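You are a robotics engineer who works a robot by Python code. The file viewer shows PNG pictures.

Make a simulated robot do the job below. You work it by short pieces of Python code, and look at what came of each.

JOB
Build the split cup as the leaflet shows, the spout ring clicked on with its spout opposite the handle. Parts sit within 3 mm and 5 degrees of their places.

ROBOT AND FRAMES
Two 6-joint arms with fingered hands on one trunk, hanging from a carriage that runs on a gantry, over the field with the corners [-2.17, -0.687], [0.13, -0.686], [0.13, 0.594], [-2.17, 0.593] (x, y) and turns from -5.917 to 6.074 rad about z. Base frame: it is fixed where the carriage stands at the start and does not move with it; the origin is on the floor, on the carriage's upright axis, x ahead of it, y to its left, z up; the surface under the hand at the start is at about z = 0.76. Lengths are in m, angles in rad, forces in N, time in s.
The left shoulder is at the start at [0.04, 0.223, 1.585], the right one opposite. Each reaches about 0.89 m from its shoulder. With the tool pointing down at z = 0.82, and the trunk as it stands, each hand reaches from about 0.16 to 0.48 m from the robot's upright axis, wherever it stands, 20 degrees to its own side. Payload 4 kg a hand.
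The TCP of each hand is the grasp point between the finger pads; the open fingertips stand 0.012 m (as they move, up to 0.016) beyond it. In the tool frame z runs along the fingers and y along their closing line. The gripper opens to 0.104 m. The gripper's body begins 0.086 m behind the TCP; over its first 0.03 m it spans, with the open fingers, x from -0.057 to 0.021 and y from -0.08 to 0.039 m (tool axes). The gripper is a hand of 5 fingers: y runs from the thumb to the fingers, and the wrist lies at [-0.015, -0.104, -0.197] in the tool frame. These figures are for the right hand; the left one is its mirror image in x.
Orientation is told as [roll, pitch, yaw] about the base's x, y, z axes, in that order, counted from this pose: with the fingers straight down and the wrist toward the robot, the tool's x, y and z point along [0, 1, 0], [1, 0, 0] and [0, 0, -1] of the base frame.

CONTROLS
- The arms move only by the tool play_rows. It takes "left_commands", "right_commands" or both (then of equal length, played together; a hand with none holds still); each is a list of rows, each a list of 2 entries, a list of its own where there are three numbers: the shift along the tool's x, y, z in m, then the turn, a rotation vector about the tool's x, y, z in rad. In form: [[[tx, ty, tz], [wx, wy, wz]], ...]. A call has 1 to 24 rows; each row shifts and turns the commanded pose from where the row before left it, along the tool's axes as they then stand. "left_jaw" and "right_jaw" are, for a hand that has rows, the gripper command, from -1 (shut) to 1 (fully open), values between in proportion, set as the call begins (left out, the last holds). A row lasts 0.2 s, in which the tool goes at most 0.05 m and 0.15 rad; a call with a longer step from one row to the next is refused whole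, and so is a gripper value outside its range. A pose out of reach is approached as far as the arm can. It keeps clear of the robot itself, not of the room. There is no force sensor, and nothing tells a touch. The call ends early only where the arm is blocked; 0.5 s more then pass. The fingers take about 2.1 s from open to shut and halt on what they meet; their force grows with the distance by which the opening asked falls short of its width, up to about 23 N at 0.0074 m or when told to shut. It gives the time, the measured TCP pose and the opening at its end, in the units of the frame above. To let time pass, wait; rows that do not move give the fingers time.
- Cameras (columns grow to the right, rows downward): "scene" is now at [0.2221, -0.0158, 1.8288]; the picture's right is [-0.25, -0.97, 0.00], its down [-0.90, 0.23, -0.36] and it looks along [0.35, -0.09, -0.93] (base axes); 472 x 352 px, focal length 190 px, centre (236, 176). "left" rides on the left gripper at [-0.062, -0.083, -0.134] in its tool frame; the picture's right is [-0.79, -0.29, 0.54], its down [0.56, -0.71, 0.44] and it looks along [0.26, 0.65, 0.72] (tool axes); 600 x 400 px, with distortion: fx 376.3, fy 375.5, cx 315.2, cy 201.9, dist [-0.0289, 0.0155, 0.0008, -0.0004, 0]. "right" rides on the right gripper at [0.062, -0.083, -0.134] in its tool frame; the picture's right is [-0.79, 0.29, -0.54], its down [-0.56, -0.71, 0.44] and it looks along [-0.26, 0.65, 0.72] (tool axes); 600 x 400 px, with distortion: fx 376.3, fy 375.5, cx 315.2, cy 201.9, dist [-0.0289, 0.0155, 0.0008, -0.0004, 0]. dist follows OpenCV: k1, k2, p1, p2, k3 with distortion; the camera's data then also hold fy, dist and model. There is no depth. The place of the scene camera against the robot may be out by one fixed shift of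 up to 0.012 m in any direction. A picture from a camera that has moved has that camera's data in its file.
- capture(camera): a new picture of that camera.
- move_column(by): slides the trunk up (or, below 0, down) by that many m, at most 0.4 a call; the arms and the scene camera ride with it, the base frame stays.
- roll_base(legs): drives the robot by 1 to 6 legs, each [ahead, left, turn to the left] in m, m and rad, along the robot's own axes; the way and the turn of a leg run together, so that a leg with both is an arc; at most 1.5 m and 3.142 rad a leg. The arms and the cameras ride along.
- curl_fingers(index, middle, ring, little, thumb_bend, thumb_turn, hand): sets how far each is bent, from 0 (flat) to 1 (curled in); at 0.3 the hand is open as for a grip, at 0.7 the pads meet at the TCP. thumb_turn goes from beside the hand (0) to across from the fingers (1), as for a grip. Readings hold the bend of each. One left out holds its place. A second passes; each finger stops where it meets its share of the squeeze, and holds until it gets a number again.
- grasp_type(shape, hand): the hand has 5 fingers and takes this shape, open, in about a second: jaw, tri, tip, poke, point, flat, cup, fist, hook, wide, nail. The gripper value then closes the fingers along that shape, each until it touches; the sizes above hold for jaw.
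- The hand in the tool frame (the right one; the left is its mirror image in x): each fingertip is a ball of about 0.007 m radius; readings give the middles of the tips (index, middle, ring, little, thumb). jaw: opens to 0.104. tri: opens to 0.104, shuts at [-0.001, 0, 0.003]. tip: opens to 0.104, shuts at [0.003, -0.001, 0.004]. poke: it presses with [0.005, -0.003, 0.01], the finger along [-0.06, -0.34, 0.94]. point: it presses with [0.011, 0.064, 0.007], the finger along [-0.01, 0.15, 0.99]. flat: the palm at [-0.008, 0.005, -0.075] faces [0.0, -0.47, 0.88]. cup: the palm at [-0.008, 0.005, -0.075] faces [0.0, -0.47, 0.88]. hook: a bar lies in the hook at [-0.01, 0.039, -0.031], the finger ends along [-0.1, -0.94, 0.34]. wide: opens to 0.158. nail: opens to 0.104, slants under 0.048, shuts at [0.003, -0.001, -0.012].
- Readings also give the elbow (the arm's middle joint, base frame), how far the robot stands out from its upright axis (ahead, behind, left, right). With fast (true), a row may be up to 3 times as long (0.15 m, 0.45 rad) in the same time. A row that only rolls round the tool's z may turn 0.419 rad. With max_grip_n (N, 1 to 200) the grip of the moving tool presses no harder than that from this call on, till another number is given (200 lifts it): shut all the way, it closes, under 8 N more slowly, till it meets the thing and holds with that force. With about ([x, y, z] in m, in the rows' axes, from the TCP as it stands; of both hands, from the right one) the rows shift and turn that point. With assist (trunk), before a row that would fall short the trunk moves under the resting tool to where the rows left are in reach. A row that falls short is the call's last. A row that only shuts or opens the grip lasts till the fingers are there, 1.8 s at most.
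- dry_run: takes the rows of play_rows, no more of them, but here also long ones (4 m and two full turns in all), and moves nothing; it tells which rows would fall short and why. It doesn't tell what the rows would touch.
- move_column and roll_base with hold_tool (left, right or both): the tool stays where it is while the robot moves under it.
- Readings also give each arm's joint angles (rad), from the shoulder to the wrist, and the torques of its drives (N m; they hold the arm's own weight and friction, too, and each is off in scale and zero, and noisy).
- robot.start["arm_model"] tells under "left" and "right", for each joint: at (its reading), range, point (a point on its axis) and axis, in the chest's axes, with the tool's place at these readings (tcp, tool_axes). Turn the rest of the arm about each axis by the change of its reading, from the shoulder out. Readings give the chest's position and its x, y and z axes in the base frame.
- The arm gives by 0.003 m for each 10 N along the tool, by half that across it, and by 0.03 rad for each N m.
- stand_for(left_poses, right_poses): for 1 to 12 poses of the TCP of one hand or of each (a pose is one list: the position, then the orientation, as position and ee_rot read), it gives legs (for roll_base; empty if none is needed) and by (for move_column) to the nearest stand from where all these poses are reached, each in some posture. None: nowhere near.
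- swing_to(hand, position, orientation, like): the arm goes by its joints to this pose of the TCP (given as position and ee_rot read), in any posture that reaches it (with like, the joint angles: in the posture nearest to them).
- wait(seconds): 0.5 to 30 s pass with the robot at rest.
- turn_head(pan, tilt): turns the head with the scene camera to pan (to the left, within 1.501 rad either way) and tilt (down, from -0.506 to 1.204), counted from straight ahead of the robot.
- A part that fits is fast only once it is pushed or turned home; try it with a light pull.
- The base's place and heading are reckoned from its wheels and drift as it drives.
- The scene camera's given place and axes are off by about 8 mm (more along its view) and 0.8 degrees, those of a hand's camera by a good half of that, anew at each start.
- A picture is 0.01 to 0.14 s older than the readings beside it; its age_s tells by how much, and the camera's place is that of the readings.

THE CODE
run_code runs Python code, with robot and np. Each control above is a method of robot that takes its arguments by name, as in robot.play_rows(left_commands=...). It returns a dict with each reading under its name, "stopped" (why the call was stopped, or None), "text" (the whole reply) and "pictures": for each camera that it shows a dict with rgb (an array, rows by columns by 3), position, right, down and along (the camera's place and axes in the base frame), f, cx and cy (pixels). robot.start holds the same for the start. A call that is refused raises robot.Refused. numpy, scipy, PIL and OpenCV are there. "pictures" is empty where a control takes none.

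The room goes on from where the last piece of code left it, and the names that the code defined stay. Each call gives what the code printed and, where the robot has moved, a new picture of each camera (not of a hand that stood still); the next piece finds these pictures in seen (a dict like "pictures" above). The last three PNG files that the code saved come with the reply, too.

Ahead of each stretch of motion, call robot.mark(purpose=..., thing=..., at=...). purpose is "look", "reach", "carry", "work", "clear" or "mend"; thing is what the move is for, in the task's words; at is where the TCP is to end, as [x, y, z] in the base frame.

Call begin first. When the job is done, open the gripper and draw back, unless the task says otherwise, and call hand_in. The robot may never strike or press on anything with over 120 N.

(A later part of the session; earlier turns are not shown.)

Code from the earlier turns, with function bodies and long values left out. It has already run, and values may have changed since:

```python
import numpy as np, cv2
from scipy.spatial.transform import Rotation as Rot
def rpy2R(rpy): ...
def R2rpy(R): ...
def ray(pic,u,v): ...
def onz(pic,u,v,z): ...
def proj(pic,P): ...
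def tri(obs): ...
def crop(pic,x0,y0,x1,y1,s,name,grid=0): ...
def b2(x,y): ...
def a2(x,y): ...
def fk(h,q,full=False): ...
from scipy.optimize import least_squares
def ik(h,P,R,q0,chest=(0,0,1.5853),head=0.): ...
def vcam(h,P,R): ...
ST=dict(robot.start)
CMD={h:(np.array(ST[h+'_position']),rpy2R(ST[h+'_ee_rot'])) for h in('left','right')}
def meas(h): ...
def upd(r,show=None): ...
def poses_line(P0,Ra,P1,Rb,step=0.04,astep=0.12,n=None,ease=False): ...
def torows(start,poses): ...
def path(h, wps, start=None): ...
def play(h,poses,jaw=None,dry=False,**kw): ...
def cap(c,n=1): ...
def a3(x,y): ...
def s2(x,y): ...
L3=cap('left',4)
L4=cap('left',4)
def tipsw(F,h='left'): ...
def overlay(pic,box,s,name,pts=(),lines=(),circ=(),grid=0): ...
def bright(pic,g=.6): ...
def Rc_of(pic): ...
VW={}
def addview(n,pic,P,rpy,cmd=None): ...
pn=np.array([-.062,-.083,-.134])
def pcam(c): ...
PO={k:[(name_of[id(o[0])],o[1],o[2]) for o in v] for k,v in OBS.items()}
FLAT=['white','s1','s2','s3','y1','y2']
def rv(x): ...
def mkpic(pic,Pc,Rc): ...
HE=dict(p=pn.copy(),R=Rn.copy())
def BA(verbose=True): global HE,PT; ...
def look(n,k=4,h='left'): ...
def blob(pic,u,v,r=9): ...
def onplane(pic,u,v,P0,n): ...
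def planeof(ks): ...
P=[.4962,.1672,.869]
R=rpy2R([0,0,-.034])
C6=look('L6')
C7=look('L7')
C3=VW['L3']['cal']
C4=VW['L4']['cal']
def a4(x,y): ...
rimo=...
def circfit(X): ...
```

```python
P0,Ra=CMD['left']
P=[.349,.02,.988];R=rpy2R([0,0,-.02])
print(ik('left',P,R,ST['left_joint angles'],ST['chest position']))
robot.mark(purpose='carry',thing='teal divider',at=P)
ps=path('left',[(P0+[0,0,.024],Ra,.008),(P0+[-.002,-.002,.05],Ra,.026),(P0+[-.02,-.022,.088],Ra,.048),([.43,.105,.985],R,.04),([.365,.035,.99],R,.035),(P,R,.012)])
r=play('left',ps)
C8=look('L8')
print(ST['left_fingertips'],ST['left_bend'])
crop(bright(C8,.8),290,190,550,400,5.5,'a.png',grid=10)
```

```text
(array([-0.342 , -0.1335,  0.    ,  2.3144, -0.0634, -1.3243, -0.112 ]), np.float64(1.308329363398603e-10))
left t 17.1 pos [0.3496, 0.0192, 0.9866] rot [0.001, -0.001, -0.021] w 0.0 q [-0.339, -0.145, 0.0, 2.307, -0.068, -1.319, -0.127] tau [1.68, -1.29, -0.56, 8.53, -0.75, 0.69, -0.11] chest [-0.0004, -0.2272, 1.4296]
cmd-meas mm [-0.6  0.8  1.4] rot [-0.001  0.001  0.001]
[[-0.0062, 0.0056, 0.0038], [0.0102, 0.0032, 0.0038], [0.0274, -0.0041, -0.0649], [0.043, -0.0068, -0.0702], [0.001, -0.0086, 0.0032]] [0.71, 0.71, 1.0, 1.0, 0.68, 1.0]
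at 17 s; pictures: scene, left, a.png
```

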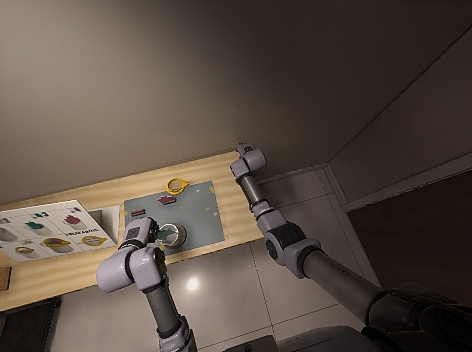

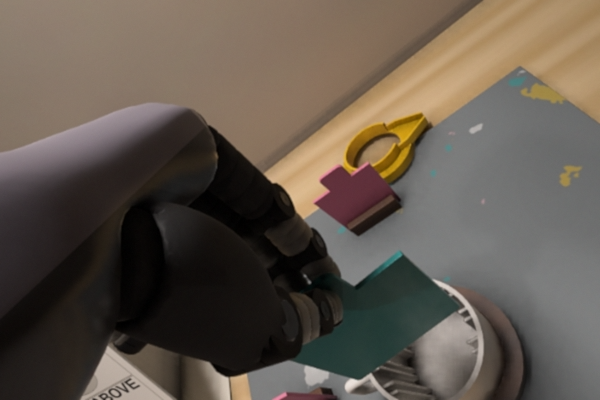

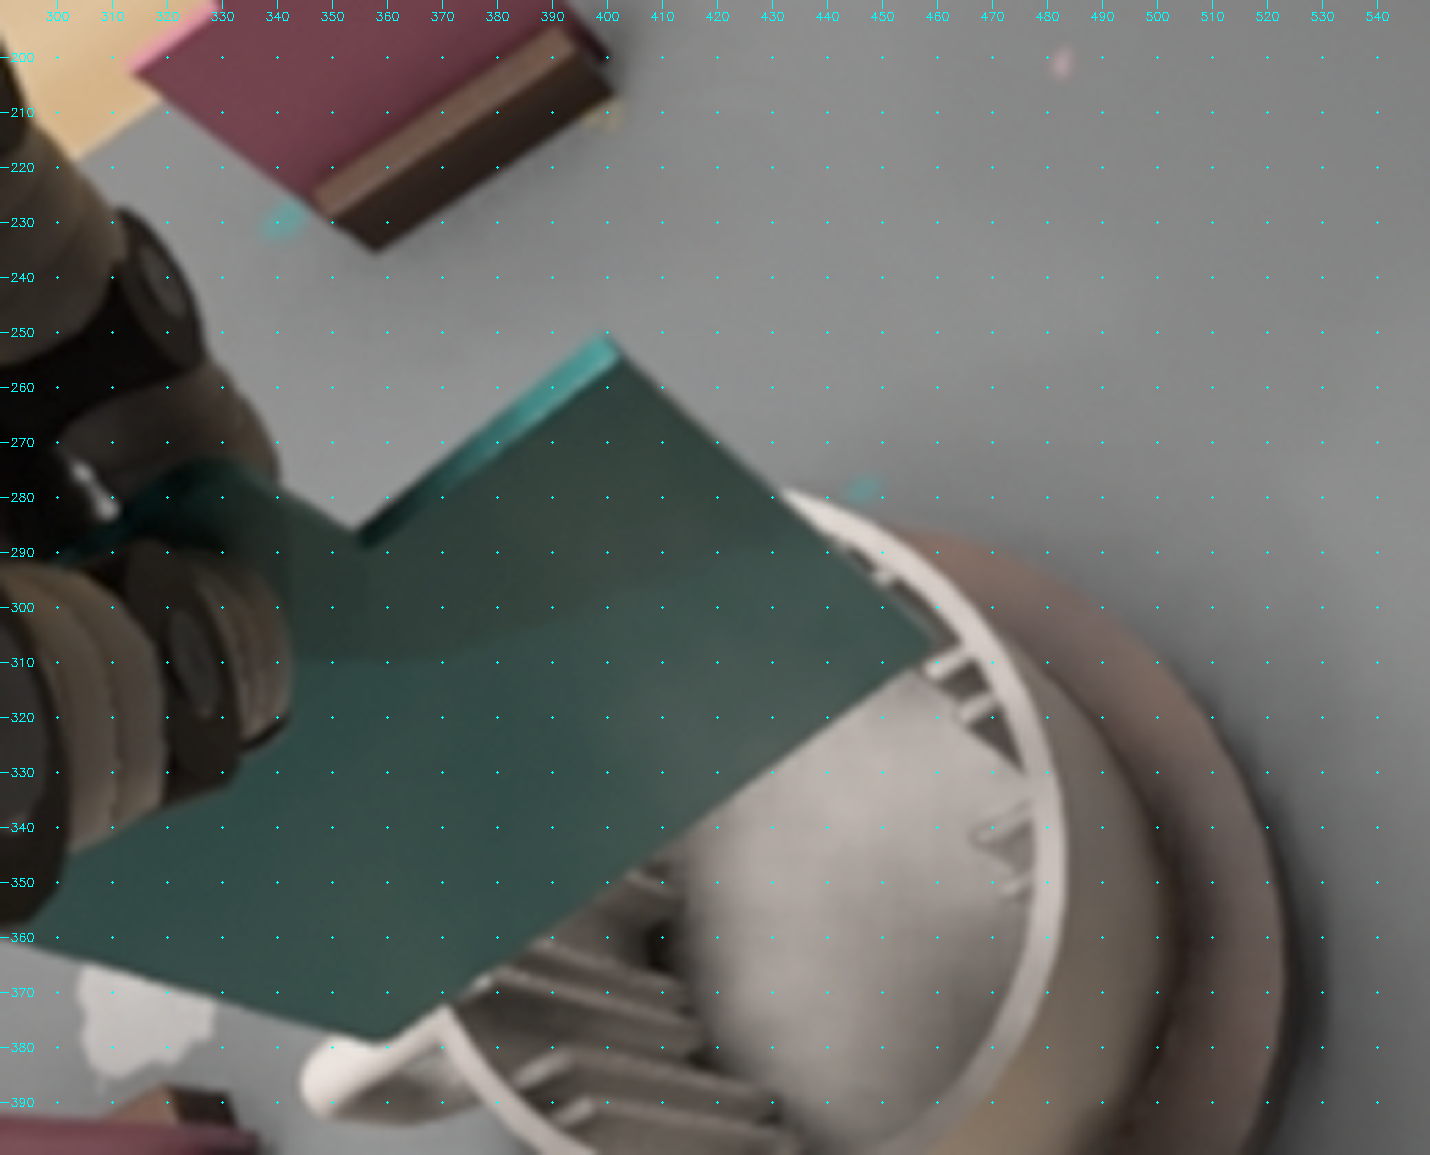

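```python
crop(bright(C8,.9),420,270,500,370,13,'a.png',grid=5)
crop(bright(C8,.7),340,335,440,400,13,'b.png',grid=5)
crop(bright(C8,.9),300,60,560,245,5.5,'c.png',grid=10)
```

```text
at 17 s; pictures: a.png, b.png, c.png
```

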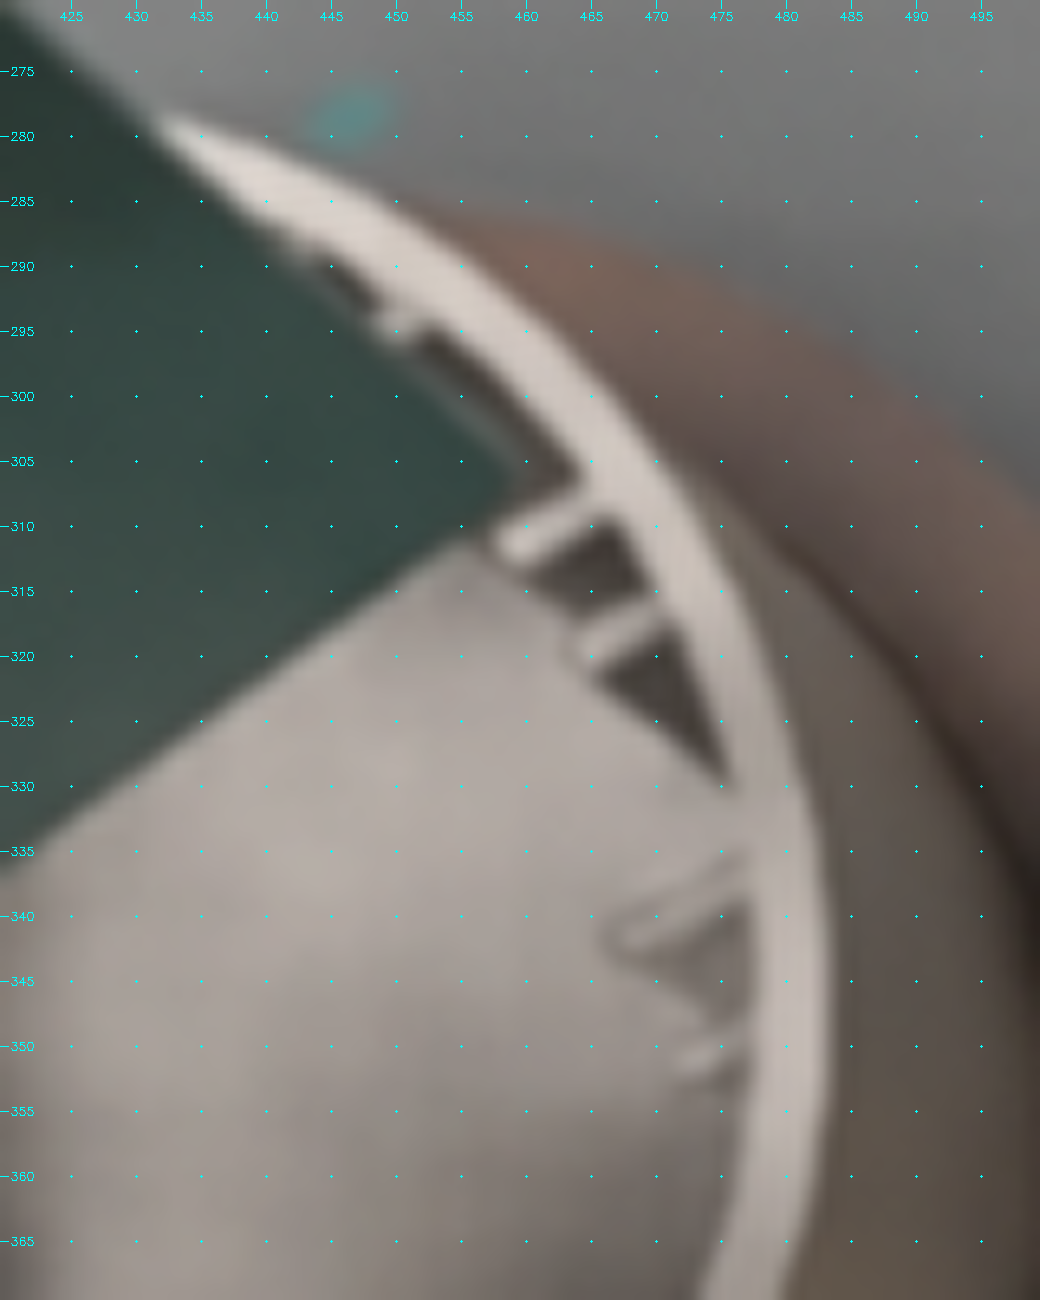

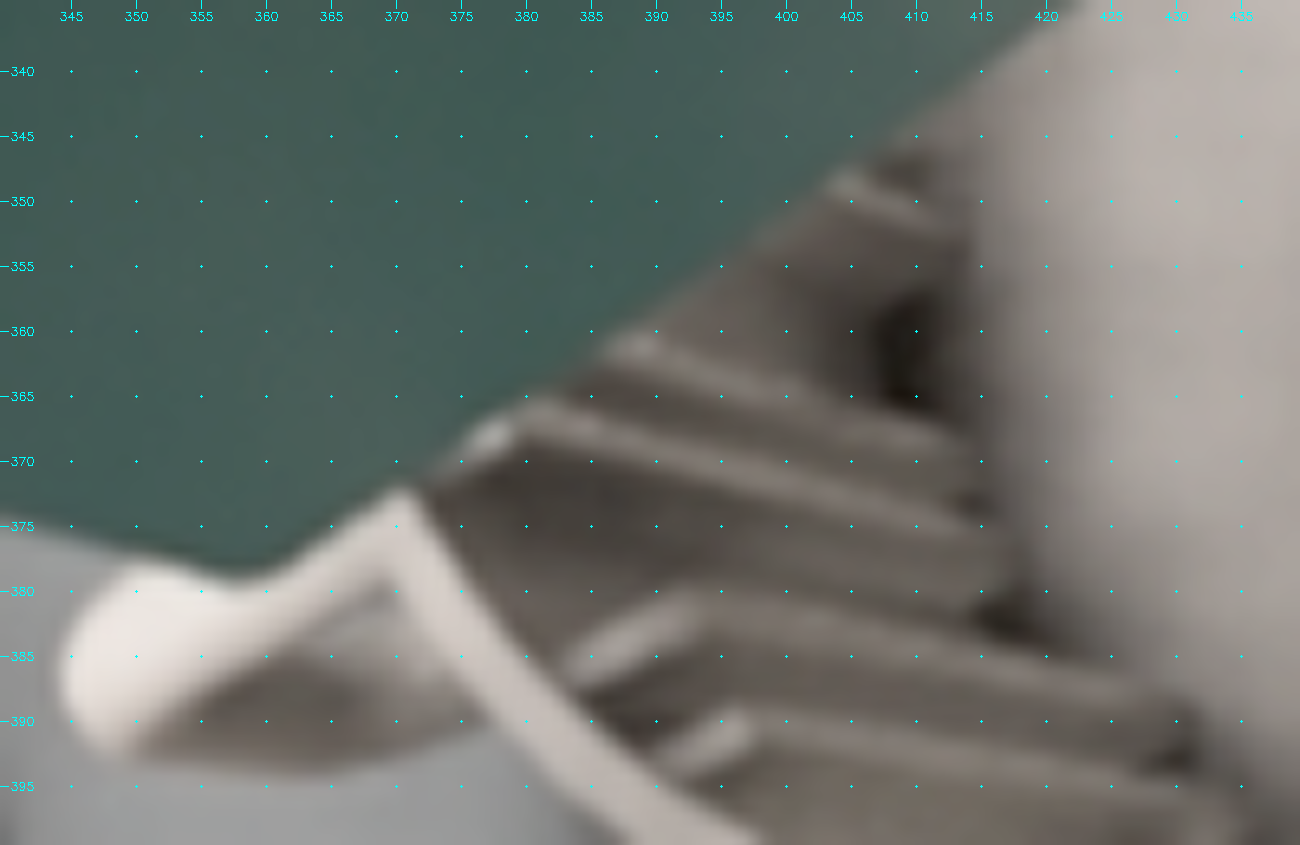

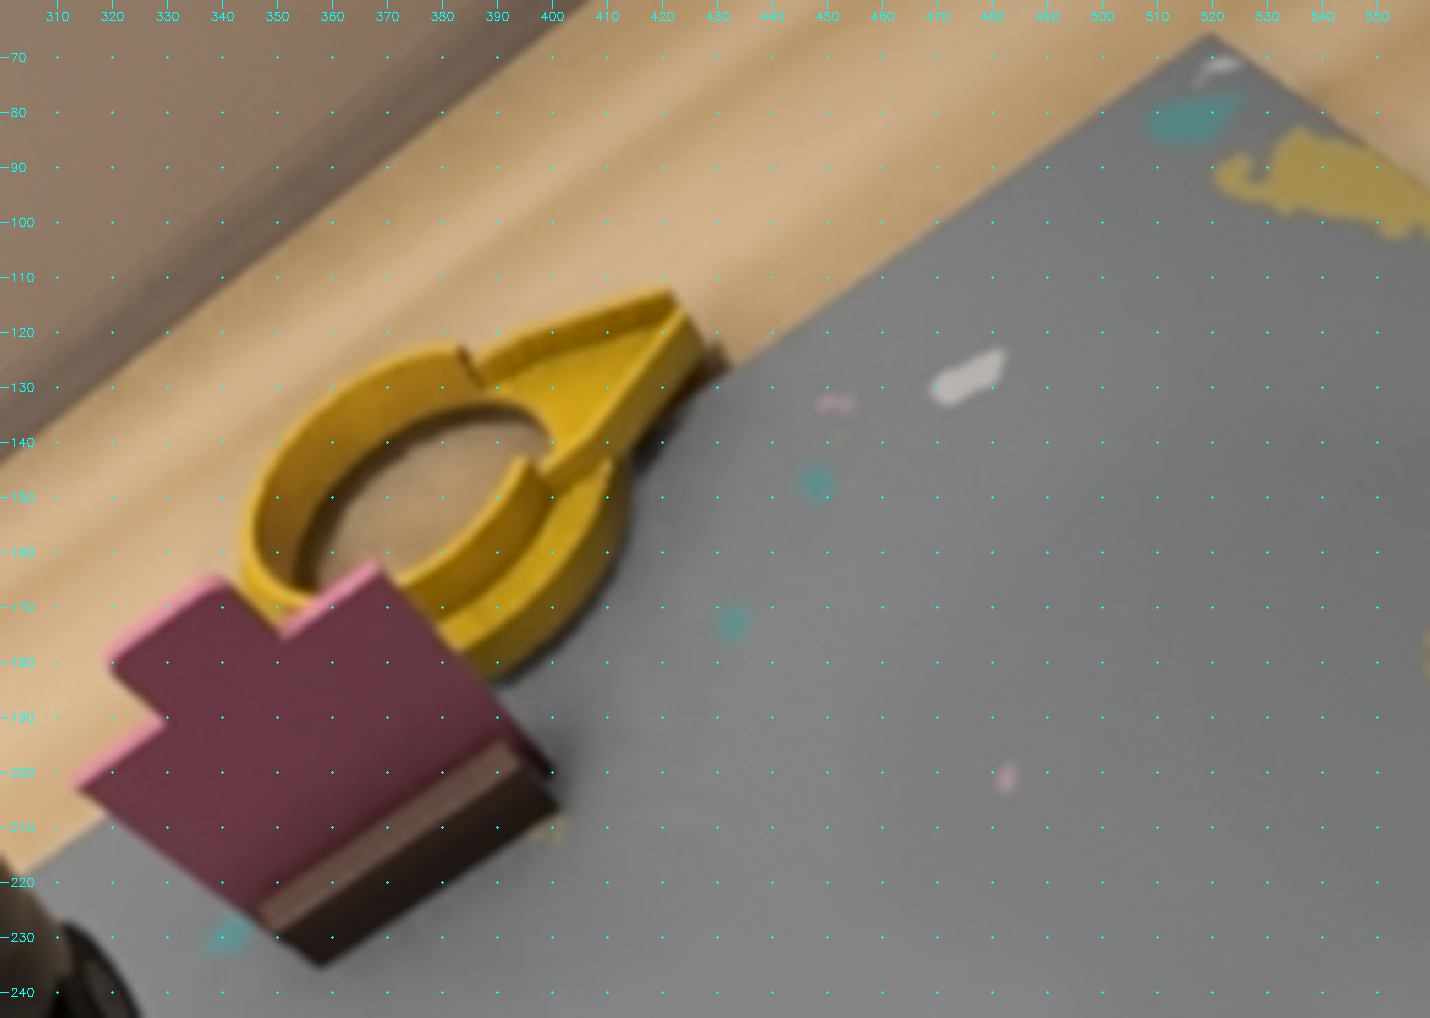

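```python
crop(L4,495,115,570,185,15,'a.png',grid=5)
crop(L4,420,165,490,232,15,'b.png',grid=5)
crop(L4,440,0,600,125,7,'c.png',grid=10)
```

```text
at 17 s; pictures: a.png, b.png, c.png
```

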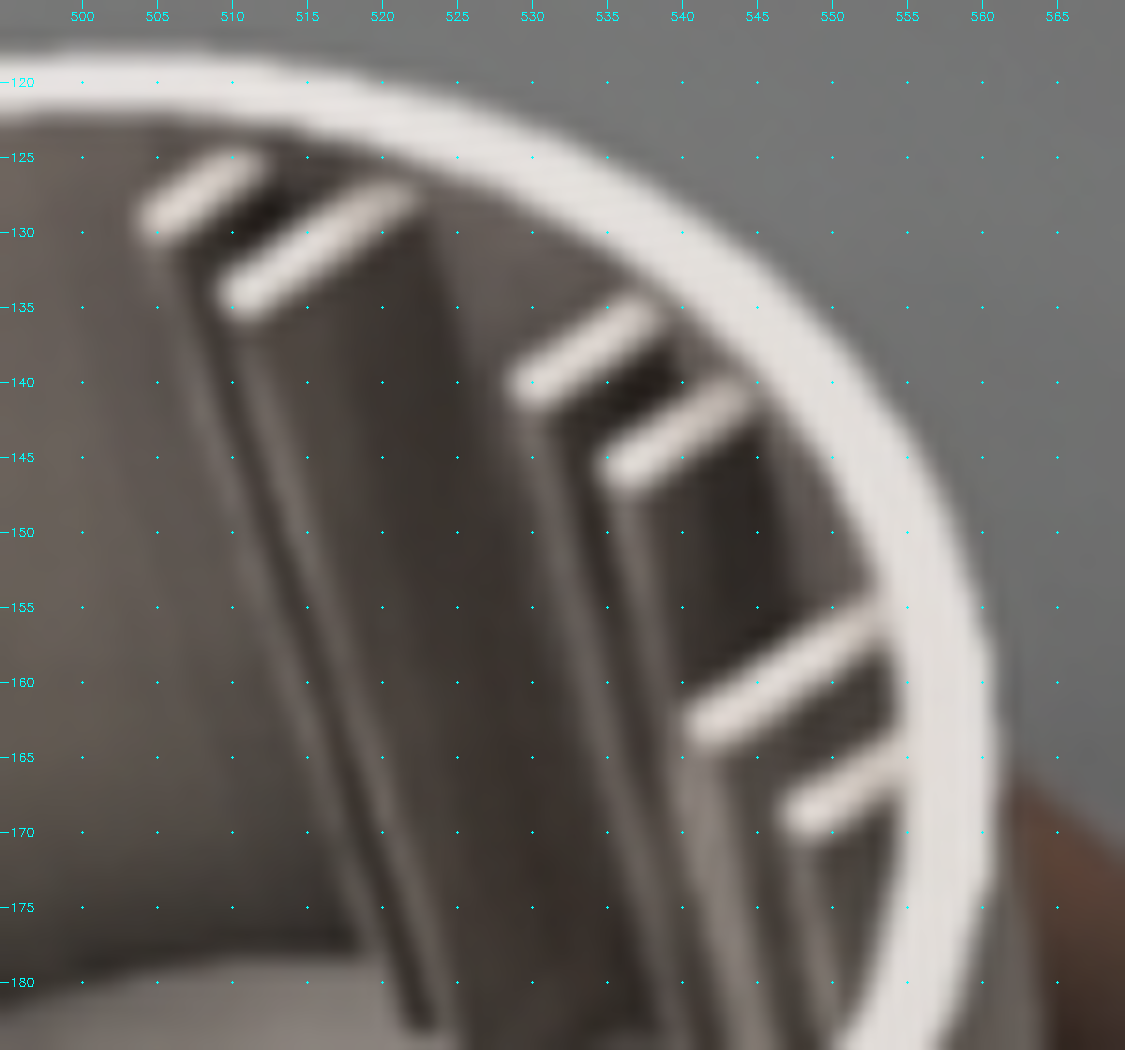

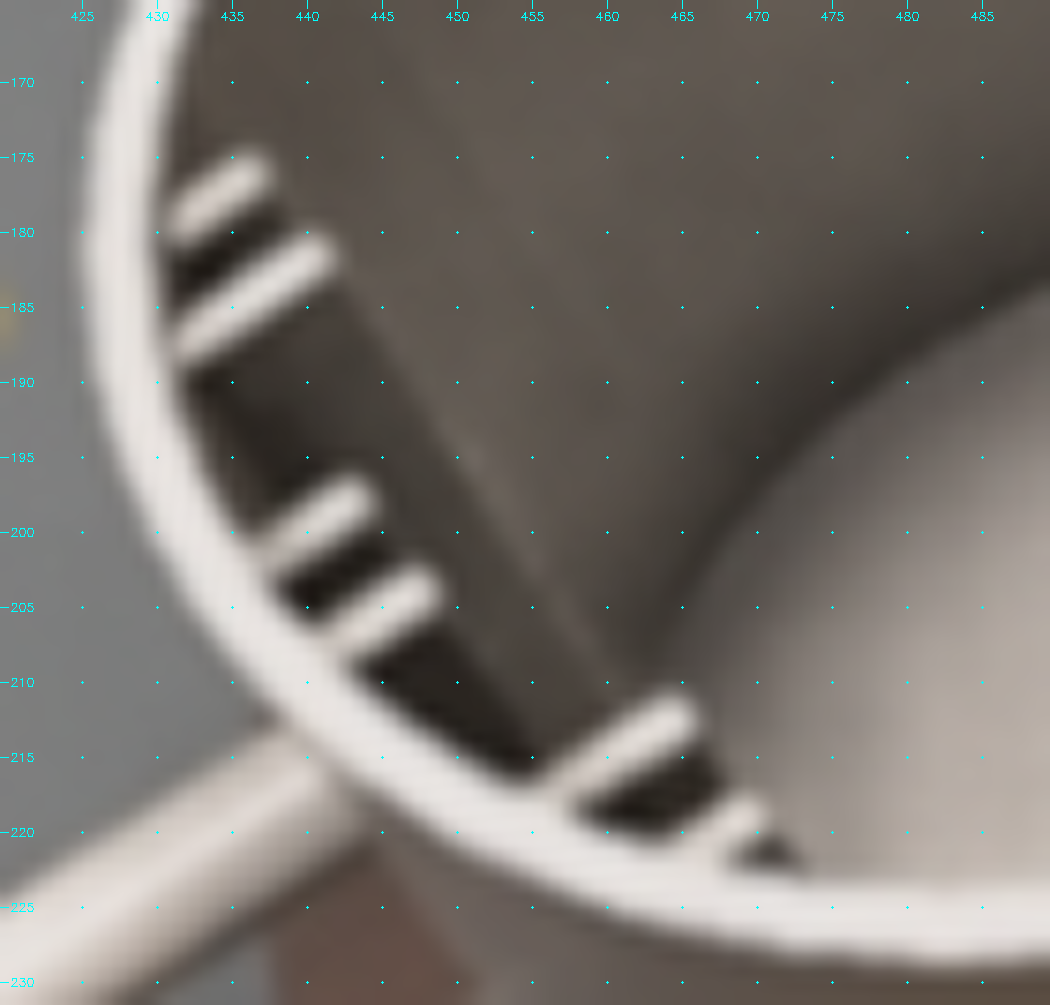

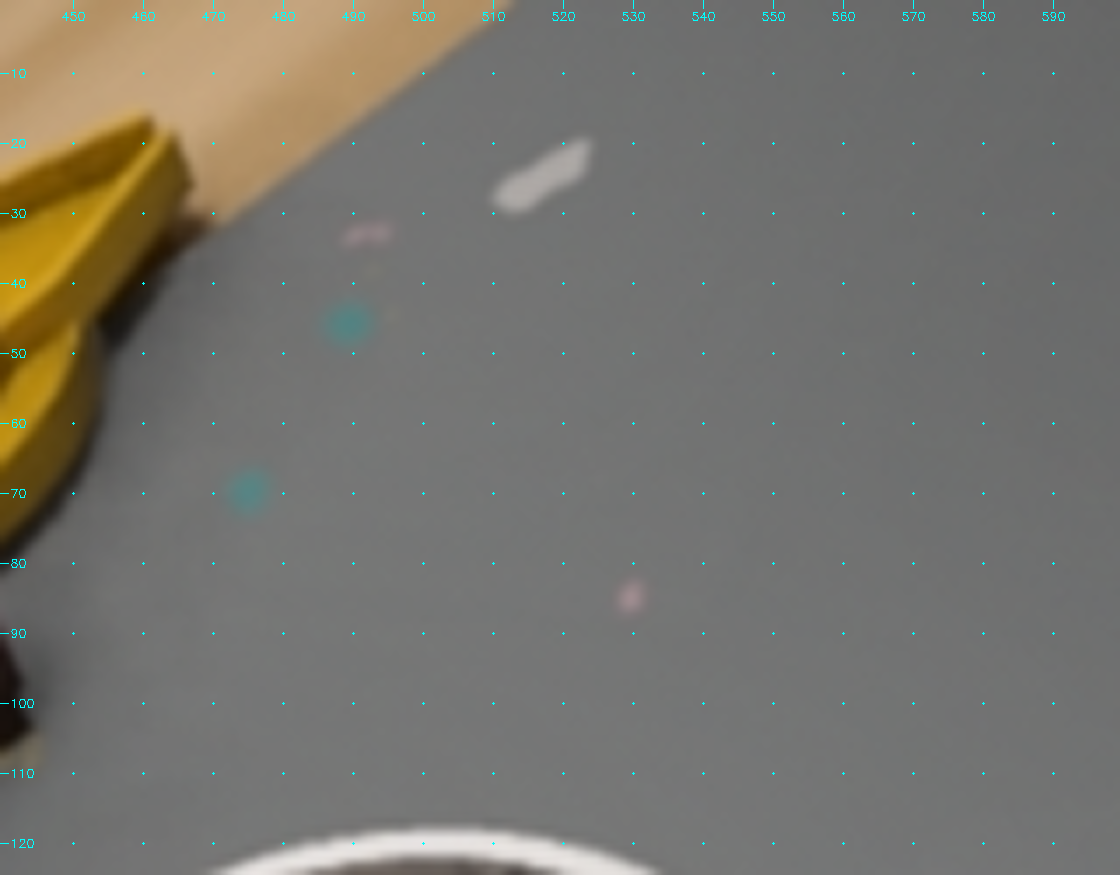

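```python
for k,a,b in [('s4',(475,70),(433,173)),('s5',(489.5,46),(448,147.5)),('pink',(529.7,85),(482.7,201))]:
    PO[k]=[('L4',*blob(L4,*a,8)),('L8',*blob(C8,*b,8))];FLAT.append(k);print(PO[k])
PO['wh2']=[('L4',517,24.9),('L8',475.7,128.6)];FLAT.append('wh2')
PO['r1_TL'].append(('L8',313.2,203.2));PO['r1_IL'].append(('L8',330,191.3))
PO['r1_TR']=[('L4',418.3,44.7),('L8',368.7,163.5)];PO['r1_IR']=[('L4',400.7,58.5),('L8',351.7,176.2)]
RIB4={'Rf1':(505.4,129.1),'Rf2':(510.7,134.1),'Rm1':(530,140.1),'Rm2':(536.1,145.6),'Rn1':(541.9,162.8),'Rn2':(548.3,168.8),
      'Lf1':(436,176.1),'Lf2':(440.3,181.4),'Lm1':(442.8,197.9),'Lm2':(447.3,204),'Ln1':(464.3,212.4),'Ln2':(469.4,219)}
for k,q in {'Rm1':(459,311.4),'Rm2':(465,319.4),'Rn1':(468.2,341.3),'Rn2':(473.3,351),'Ln1':(391.7,381.8),'Ln2':(396.3,390.6)}.items():
    PO[k]=[('L4',*RIB4[k]),('L8',*q)]
BA()
C4=VW['L4']['cal'];C8=VW['L8']['cal']
zr=np.mean([PT[k][2] for k in RIB4 if k in PT]);print('rib z',zr)
RB={k:onz(C4,*q,zr) for k,q in RIB4.items()}
for s in'fmn':
    a=(RB['L'+s+'1']+RB['L'+s+'2'])/2;b=(RB['R'+s+'1']+RB['R'+s+'2'])/2
    print(s,(a+b)/2,'yaw',-np.arctan2(a[0]-b[0],a[1]-b[1]),'len',np.linalg.norm(a-b),'pitch',RB['L'+s+'1']-RB['L'+s+'2'],RB['R'+s+'1']-RB['R'+s+'2'])
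```

```text
[('L4', np.float64(475.05), np.float64(69.74)), ('L8', np.float64(432.86), np.float64(172.79))]
[('L4', np.float64(489.32), np.float64(45.79)), ('L8', np.float64(448.05), np.float64(147.42))]
[('L4', np.float64(529.75), np.float64(84.83)), ('L8', np.float64(482.62), np.float64(201.12))]
mount d [-0.002   0.0043  0.0015 -0.0018 -0.003   0.0036] sd [0.0008 0.0009 0.001  0.0021 0.002  0.0022 0.0015] matz 0.7696856802045237 rms 0.5197758557462049
L2 [-0.0007  0.0012  0.0003  0.0003 -0.0008  0.0006]
L3 [-0.      0.     -0.0003 -0.0005 -0.0005 -0.0001]
L4 [-0.0005  0.0002  0.      0.0006 -0.0001  0.0008]
L5 [ 0.0007  0.0003  0.0008 -0.0001 -0.0012  0.0001]
L6 [-0.0004  0.0003  0.0005  0.0004 -0.0002  0.0001]
L8 [ 0.0001  0.0001  0.0001 -0.0003  0.0006 -0.0007]
tips [[-0.5, 0.1], [0.8, -0.5], [0.7, 0.5], [0.5, -0.8], [-1.2, -0.0], [-2.2, 6.3], [-0.2, 0.3], [0.5, -0.3]]
t_TL [0.4956 0.2073 0.8518] [[-0.2, 0.1], [0.2, -0.1]]
t_TR [0.4937 0.1286 0.8521] [[-0.2, -0.0], [-0.0, 0.1], [0.7, -0.6], [-0.2, 0.4], [-0.0, -0.2]]
t_IR [0.4934 0.1548 0.8531] [[0.1, -0.2], [0.2, 0.3], [-0.3, -0.0], [0.2, -0.1], [-0.2, 0.1]]
t_IL [0.4958 0.1817 0.8511] [[0.0, -0.1], [-0.4, -0.0], [0.2, -0.0]]
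t_BR [0.4955 0.1289 0.771 ] [[0.1, 0.0], [0.2, -0.1], [-0.1, 0.2], [0.0, -0.0], [-0.1, 0.0]]
t_BL [0.499  0.2075 0.7691] [[-0.1, 0.0], [0.0, -0.0]]
r2_TL [0.365  0.2043 0.8522] [[-0.0, -0.0], [0.0, -0.1], [0.0, 0.1]]
r2_TR [0.3626 0.1361 0.8539] [[-0.0, 0.1], [-0.2, 0.1], [0.1, -0.2]]
r2_IR [0.363  0.1572 0.8535] [[-0.1, 0.1], [0.0, -0.0], [0.0, -0.0]]
r2_IL [0.3637 0.1828 0.8533] [[0.0, 0.0], [-0.0, 0.1], [-0.1, -0.0]]
r2_BR [0.3657 0.1372 0.7702] [[-0.1, 0.1], [-0.0, -0.0], [0.1, -0.1]]
white [0.421  0.1127 0.7697] [[0.1, -0.0], [0.1, -0.1], [-0.1, 0.2]]
s1 [0.4867 0.1057 0.7697] [[0.1, -0.0], [-0.1, -0.0], [-0.1, -0.1], [0.0, -0.0], [0.1, 0.2]]
s2 [0.4507 0.0752 0.7697] [[-0.0, -0.0], [-0.1, 0.0], [-0.0, 0.0], [0.1, -0.0]]
s3 [0.5267 0.0614 0.7697] [[-0.1, -0.0], [0.1, -0.1], [-0.1, 0.0], [-0.1, 0.0], [0.1, -0.1]]
y1 [0.4339 0.0694 0.7697] [[0.2, -0.1], [-0.1, 0.1]]
y2 [0.436  0.0641 0.7697] [[-0.1, -0.0], [0.1, -0.0]]
matc [0.5779 0.2356 0.7697] [[0.1, 0.1], [-0.1, -0.0]]
r1_TL [0.512  0.0512 0.8524] [[-0.5, 0.3], [0.1, -0.2], [0.3, 0.2]]
r1_IL [0.5117 0.0303 0.8525] [[-0.1, -0.1], [0.0, 0.1], [0.1, -0.0]]
r1_BL [0.5133 0.051  0.7733] [[-0.1, 0.2], [0.1, -0.1]]
s4 [ 0.5188 -0.0604  0.7697] [[-0.2, -0.1], [0.2, 0.1]]
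s5 [ 0.5351 -0.0899  0.7697] [[-0.2, -0.1], [0.2, 0.1]]
pink [ 0.4573 -0.0806  0.7697] [[-0.2, -0.1], [0.2, 0.1]]
wh2 [ 0.5345 -0.1241  0.7697] [[-0.1, 0.1], [0.1, -0.1]]
r1_TR [ 0.5106 -0.0157  0.853 ] [[0.0, 0.0], [-0.0, -0.0]]
r1_IR [0.5105 0.0045 0.8532] [[0.2, 0.1], [-0.2, -0.1]]
Rm1 [ 0.3524 -0.0139  0.8553] [[-0.1, -0.0], [0.1, 0.0]]
Rm2 [ 0.3466 -0.0142  0.8543] [[0.3, 0.1], [-0.3, -0.1]]
Rn1 [ 0.334  -0.0085  0.8537] [[0.1, 0.1], [-0.1, -0.1]]
Rn2 [ 0.3275 -0.0082  0.8545] [[0.3, 0.1], [-0.2, -0.1]]
Ln1 [0.3343 0.0496 0.8559] [[-0.2, -0.1], [0.2, 0.1]]
Ln2 [0.3285 0.0495 0.8548] [[0.0, 0.0], [-0.0, -0.0]]
rib z 0.854765060055657
f [0.3693 0.0199 0.8548] yaw -0.021003826232132136 len 0.05777444419223556 pitch [ 0.0061 -0.      0.    ] [ 0.0061 -0.0002  0.    ]
m [0.3502 0.0204 0.8548] yaw -0.01681647430023289 len 0.06888017775289178 pitch [ 0.0063 -0.0002  0.    ] [ 0.0062 -0.0002  0.    ]
n [0.3311 0.0207 0.8548] yaw -0.018437273780777426 len 0.05760936714533276 pitch [ 0.0062 -0.0001  0.    ] [ 0.006  -0.0002  0.    ]
at 17 s; pictures: none, as the robot has not moved
```

```python
from scipy.ndimage import map_coordinates
TH=.0028;HH=.082;TW=.013
def plate_segs(W):
    w=W/2;f=-TH/2;b=TH/2
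    # plate frame: x normal (away from robot), y width, z up, origin bottom middle
    return {'bot':([f,w,0],[f,-w,0]),'left':([f,w,0],[f,w,HH]),'right':([b,-w,0],[b,-w,HH]),
            'shb':([b,-w,HH],[b,-TW,HH]),'shf':([f,-w,HH],[f,-TW,HH]),'tabr':([b,-TW,HH],[b,-TW,HH+.017])}
def edge_pts(pic,A,B,ts,rng=3,chan=None):
    im=pic['rgb'].astype(float);out=[]
    for t in ts:
        X=A+(B-A)*t;u=proj(pic,X)[0];d=proj(pic,X+(B-A)*.01)[0]-u;d/=np.linalg.norm(d);n=np.array([-d[1],d[0]])
        s=np.arange(-rng-1,rng+1.01,.25)
        pr=0
        for o in(-1,0,1):
            q=u+d*o+s[:,None]*n
            if q[:,0].max()>598 or q[:,1].max()>398.5 or q.min()<1: pr=None;break
            pr=pr+np.stack([map_coordinates(im[...,c],[q[:,1],q[:,0]],order=1) for c in range(3)],1)/3
        if pr is None: continue
        if chan is not None: pr=chan(pr)
        g=np.linalg.norm(pr[4:]-pr[:-4],axis=1);ss=s[2:-2];i=g.argmax()
        if i<2 or i>len(g)-3: continue
        lo,hi=max(i-5,0),min(i+6,len(g));w=np.clip(g[lo:hi]-.6*g[i],0,None)
        out.append((t,u+n*(w@ss[lo:hi])/w.sum(),n,g[i]))
    return out
def fit_plate(pic,W,P0,R0_,use,prior=None,rngs=(4,2.5,2),pts=(),show=None,gmin=6):
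    segs=plate_segs(W);P,R=np.array(P0,float),R0_
    def pose(x): return P0+x[:3],rv(x[3:6])@R0_
    x=np.zeros(6)
    def solve(E,x):
        def f(x):
            P,R=pose(x);r=[x[:3]/.02,x[3:]/.3]
            for Xp,uv,n in E: r.append([(proj(pic,P+R@Xp)[0]-uv)@n/.4])
            if not E:
                for Xp,uv in pts: r.append((proj(pic,P+R@np.array(Xp))[0]-uv)/.7)
            if prior: r.append(prior(P,R))
            return np.concatenate(r)
        return least_squares(f,x,x_scale=1e-3,loss='soft_l1')
    if pts: x=solve([],x).x
    for rng in rngs:
        P,R=pose(x);E=[];nm=[]
        for k,(t0,t1,n) in use.items():
            a,b=map(np.array,segs[k])
            for t,uv,nn,g in edge_pts(pic,P+R@a,P+R@b,np.linspace(t0,t1,n),min(rng,2) if k.startswith('sh') else rng):
                if g>gmin: E.append((a+(b-a)*t,uv,nn));nm.append(k)
        s=solve(E,x);x=s.x
    P,R=pose(x);res=np.array([(proj(pic,P+R@Xp)[0]-uv)@n for Xp,uv,n in E]);nm=np.array(nm)
    print({k:(int((nm==k).sum()),round(float(np.median(res[nm==k])),2),round(float(res[nm==k].std()),2)) for k in use if (nm==k).any()},'sd',np.sqrt(np.diag(np.linalg.inv(s.jac.T@s.jac))))
    return P,R
def plate_lines(W,P,R):
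    w=W/2;o=[]
    for f in(-TH/2,TH/2):
        o.append(P+np.array([[f,w,0],[f,-w,0],[f,-w,HH],[f,-TW,HH],[f,-TW,HH+.022],[f,TW,HH+.022],[f,TW,HH],[f,w,HH],[f,w,0]])@R.T)
    return o
WT=.0787
def cpts(W,**k):
    d=dict(TR=[-TH/2,-W/2,HH],IR=[-TH/2,-TW,HH],BR=[-TH/2,-W/2,0],BL=[-TH/2,W/2,0],TL=[-TH/2,W/2,HH],IL=[-TH/2,TW,HH])
    return [(d[a],np.array(b)) for a,b in k.items()]
def eul(R): return Rot.from_matrix(R).as_euler('xyz')
# reference: plate in its stand, seen in L6 and after the grip in L7
C6=VW['L6']['cal'];v=VW['L6'];C7=mkpic(VW['L7']['pic'],C6['position'],Rc_of(C6))
use6=dict(right=(.05,.95,14),shb=(.1,.9,8),shf=(.1,.9,8),tabr=(.2,.8,4),bot=(.9,.97,3))
Pp,Rp=fit_plate(C6,WT,np.array([.498,.168,.7703]),rv([0,-.025,-.034]),use6,prior=lambda P,R:np.r_[(P-[.4985,.1682,.7703])/.0007,eul(R)[0]/.003])
print('stand',Pp,eul(Rp),'grip pt in tool',v['Rt'].T@(Pp+Rp@[0,0,.094]-v['Pt']))
Pp7,Rp7=fit_plate(C7,WT,Pp,rv([0,-.05,-.034]),dict(use6,left=(.05,.4,8)),prior=lambda P,R:np.r_[(P[1:]-Pp[1:])/.0005,eul(R)[0]/.003],pts=cpts(WT,TR=(404.5,258.5),IR=(355.5,289.5),BR=(451.8,297)))
g7=v['Rt'].T@(Pp7+Rp7@[0,0,.094]-v['Pt']);print('gripped',Pp7,eul(Rp7),g7)
v=VW['L8']
use8=dict(bot=(.04,.96,24),left=(.05,.55,12),right=(.25,.95,14),shb=(.1,.9,8),shf=(.1,.7,6),tabr=(.1,.5,3))
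for sg in(.0005,.01):
    pri=lambda P,R:(v['Rt'].T@(P+R@[0,0,.094]-v['Pt'])-g7)/sg
    P8,R8=fit_plate(C8,WT,v['Pt']-[0,0,.098],np.eye(3),use8,prior=pri,pts=cpts(WT,TR=(402.3,254.5),IR=(355.5,289.7),BR=(459.5,308),BL=(359.5,379.5)))
    print(P8,eul(R8),'grip',v['Rt'].T@(P8+R8@[0,0,.094]-v['Pt']),'corners',P8+R8@[0,WT/2,0],P8+R8@[0,-WT/2,0])
overlay(bright(C8,.8),(290,230,500,400),7,'a.png',lines=plate_lines(WT,P8,R8),pts=list(RB.values()))
```

```text
{'right': (14, 0.01, 0.49), 'shb': (8, -0.15, 0.06), 'shf': (8, 0.18, 0.07), 'tabr': (4, -0.04, 0.15), 'bot': (3, 0.01, 0.04)} sd [0.0003 0.0002 0.0006 0.003  0.0024 0.0076]
stand [0.4977 0.1686 0.7701] [ 0.0032 -0.0211 -0.0203] grip pt in tool [0.0016 0.0009 0.0045]
{'right': (14, -0.15, 0.67), 'shb': (8, -0.08, 0.17), 'shf': (8, 0.1, 0.12), 'tabr': (3, -0.07, 0.04), 'bot': (3, -0.06, 0.03), 'left': (8, -0.01, 0.12)} sd [0.0002 0.0002 0.0005 0.0024 0.002  0.0026]
gripped [0.4981 0.1684 0.7699] [-0.0018 -0.0499 -0.0287] [ 0.0019 -0.0013  0.0047]
{'bot': (22, 0.03, 0.53), 'left': (12, -0.0, 0.06), 'right': (14, 0.22, 0.72), 'shb': (8, -0.03, 0.11), 'shf': (5, 0.09, 0.06), 'tabr': (3, -0.09, 0.05)} sd [0.0001 0.0002 0.0004 0.002  0.0015 0.0024]
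[0.3417 0.0191 0.8874] [-0.0153  0.0688  0.0917] grip [ 0.0018 -0.0018  0.0055] corners [0.338  0.0583 0.8868] [ 0.3453 -0.0201  0.888 ]
{'bot': (22, 0.05, 0.53), 'left': (12, 0.01, 0.06), 'right': (14, 0.19, 0.72), 'shb': (8, -0.06, 0.1), 'shf': (5, 0.08, 0.06), 'tabr': (3, -0.05, 0.04)} sd [0.0001 0.0002 0.0005 0.002  0.0015 0.0025]
[0.3417 0.0192 0.8872] [-0.0151  0.0692  0.0927] grip [ 0.0019 -0.0017  0.0057] corners [0.3381 0.0583 0.8866] [ 0.3454 -0.02    0.8878]
at 17 s; pictures: a.png
```

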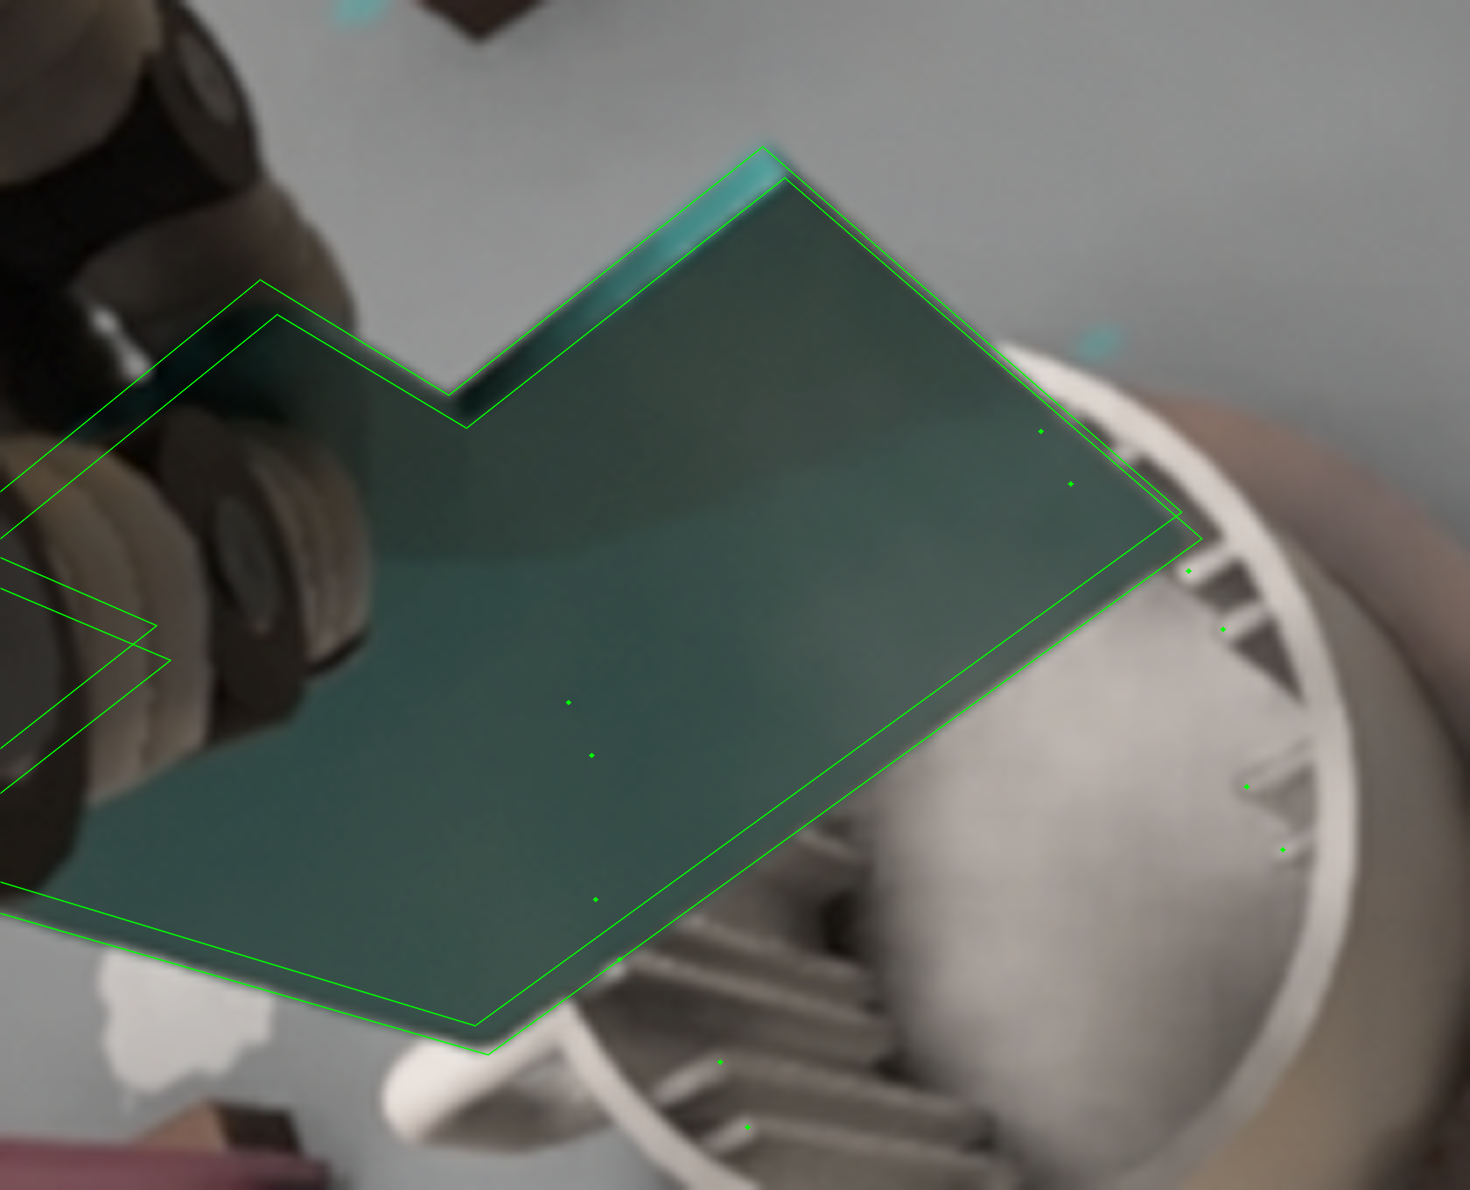

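```python
TH=.0026
def circ_pts(pic,c,r,angs,rng=2.5,sign=0,gmin=12):
    im=pic['rgb'].astype(float).mean(2);out=[]
    for a in angs:
        X=np.array(c)+r*np.array([np.cos(a),np.sin(a),0]);u=proj(pic,X)[0]
        d=proj(pic,np.array(c)+r*np.array([np.cos(a+.01),np.sin(a+.01),0]))[0]-u;d/=np.linalg.norm(d);n=np.array([-d[1],d[0]])
        if (proj(pic,np.array(c)+1.01*r*np.array([np.cos(a),np.sin(a),0]))[0]-u)@n<0:n=-n
        s=np.arange(-rng-1,rng+1.01,.25);q=u+s[:,None]*n
        if q[:,0].max()>597 or q[:,1].max()>397.5 or q.min()<2: continue
        pr=sum(map_coordinates(im,[q[:,1]+o*d[1],q[:,0]+o*d[0]],order=1) for o in(-1,0,1))/3
        g=(pr[4:]-pr[:-4]);g=g*sign if sign else abs(g);ss=s[2:-2];i=g.argmax()
        if i<2 or i>len(g)-3 or g[i]<gmin: continue
        lo,hi=max(i-5,0),min(i+6,len(g));w=np.clip(g[lo:hi]-.6*g[i],0,None)
        out.append((a,u+n*(w@ss[lo:hi])/w.sum(),n))
    return out
x=np.array([.3502,.0203,.857,.0437,.0407])
for it in range(3):
    E=[]
    for pic,angs in((C4,np.radians(np.arange(0,360,6))),(C8,np.radians(np.r_[100:130:4,190:310:4]))):
        for j,sg in((3,-1),(4,1)):
            E+=[(pic,j,a,uv,n) for a,uv,n in circ_pts(pic,x[:3],x[j],angs,sign=sg)]
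    s=least_squares(lambda x:[(proj(pic,x[:3]+x[j]*np.array([np.cos(a),np.sin(a),0]))[0]-uv)@n/.3 for pic,j,a,uv,n in E],x,x_scale=1e-3,loss='soft_l1');x=s.x
print(x,len(E),np.std(s.fun)*.3)
CUP=dict(c=x[:3].copy(),ro=x[3],ri=x[4],yaw=-.019,zr=zr)
v=VW['L8'];INH=(v['Rt'].T@(P8-v['Pt']),v['Rt'].T@R8)
def tool_for(Pp,Rp,INH):
    R=Rp@INH[1].T;return np.array(Pp)-R@INH[0],R
Rcup=rv([0,0,CUP['yaw']])
P,R=tool_for([.3502,.0203,.867],Rcup,INH);print(P,R2rpy(R),ik('left',P,R,ST['left_joint angles'],ST['chest position']))
print('offset cmd-true',CMD['left'][0]-v['Pt'],Rot.from_matrix(CMD['left'][1]@v['Rt'].T).as_rotvec())
```

```text
[0.3497 0.0204 0.8589 0.0431 0.0398] 182 0.1806260335102715
[0.3512 0.0181 0.9668] [ 0.0236 -0.0674 -0.1347] (array([-0.4004, -0.0824,  0.    ,  2.271 ,  0.0353, -1.1638, -0.2041]), np.float64(1.2023467335289862e-09))
offset cmd-true [-0.0007  0.0007  0.0013] [-0.0007  0.0004  0.0017]
at 17 s; pictures: none, as the robot has not moved
```

```python
CUP['c'][0]=.3500
P,R=tool_for([.3501,.0204,.866],Rcup,INH);P=P+[-.0003,.0003,.001]
robot.mark(purpose='carry',thing='teal divider',at=list(P))
r=play('left',poses_line(*CMD['left'],P,R,n=4))
C9=look('L9')
def cup_lines():
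    a=np.linspace(0,2*np.pi,73);o=[CUP['c']+r*np.c_[np.cos(a),np.sin(a),0*a] for r in(CUP['ro'],CUP['ri'])]
    return o
v=VW['L9']
overlay(bright(C9,.8),(290,230,530,400),6,'a.png',lines=plate_lines(WT,v['Pt']+v['Rt']@INH[0],v['Rt']@INH[1])+cup_lines(),pts=list(RB.values()))
crop(bright(C9,.8),290,230,530,400,6,'b.png',grid=10)
```

```text
left t 18.3 pos [0.3505, 0.0164, 0.9664] rot [0.021, -0.067, -0.134] w 0.0 q [-0.4, -0.096, 0.0, 2.267, 0.033, -1.161, -0.218] tau [1.77, -0.74, -0.5, 8.94, -0.72, 0.78, -0.1] chest [-0.0006, -0.2274, 1.4296]
cmd-meas mm [0.3 2.1 0.4] rot [ 0.0025 -0.0007 -0.0005]
at 18 s; pictures: scene, left, a.png, b.png
```

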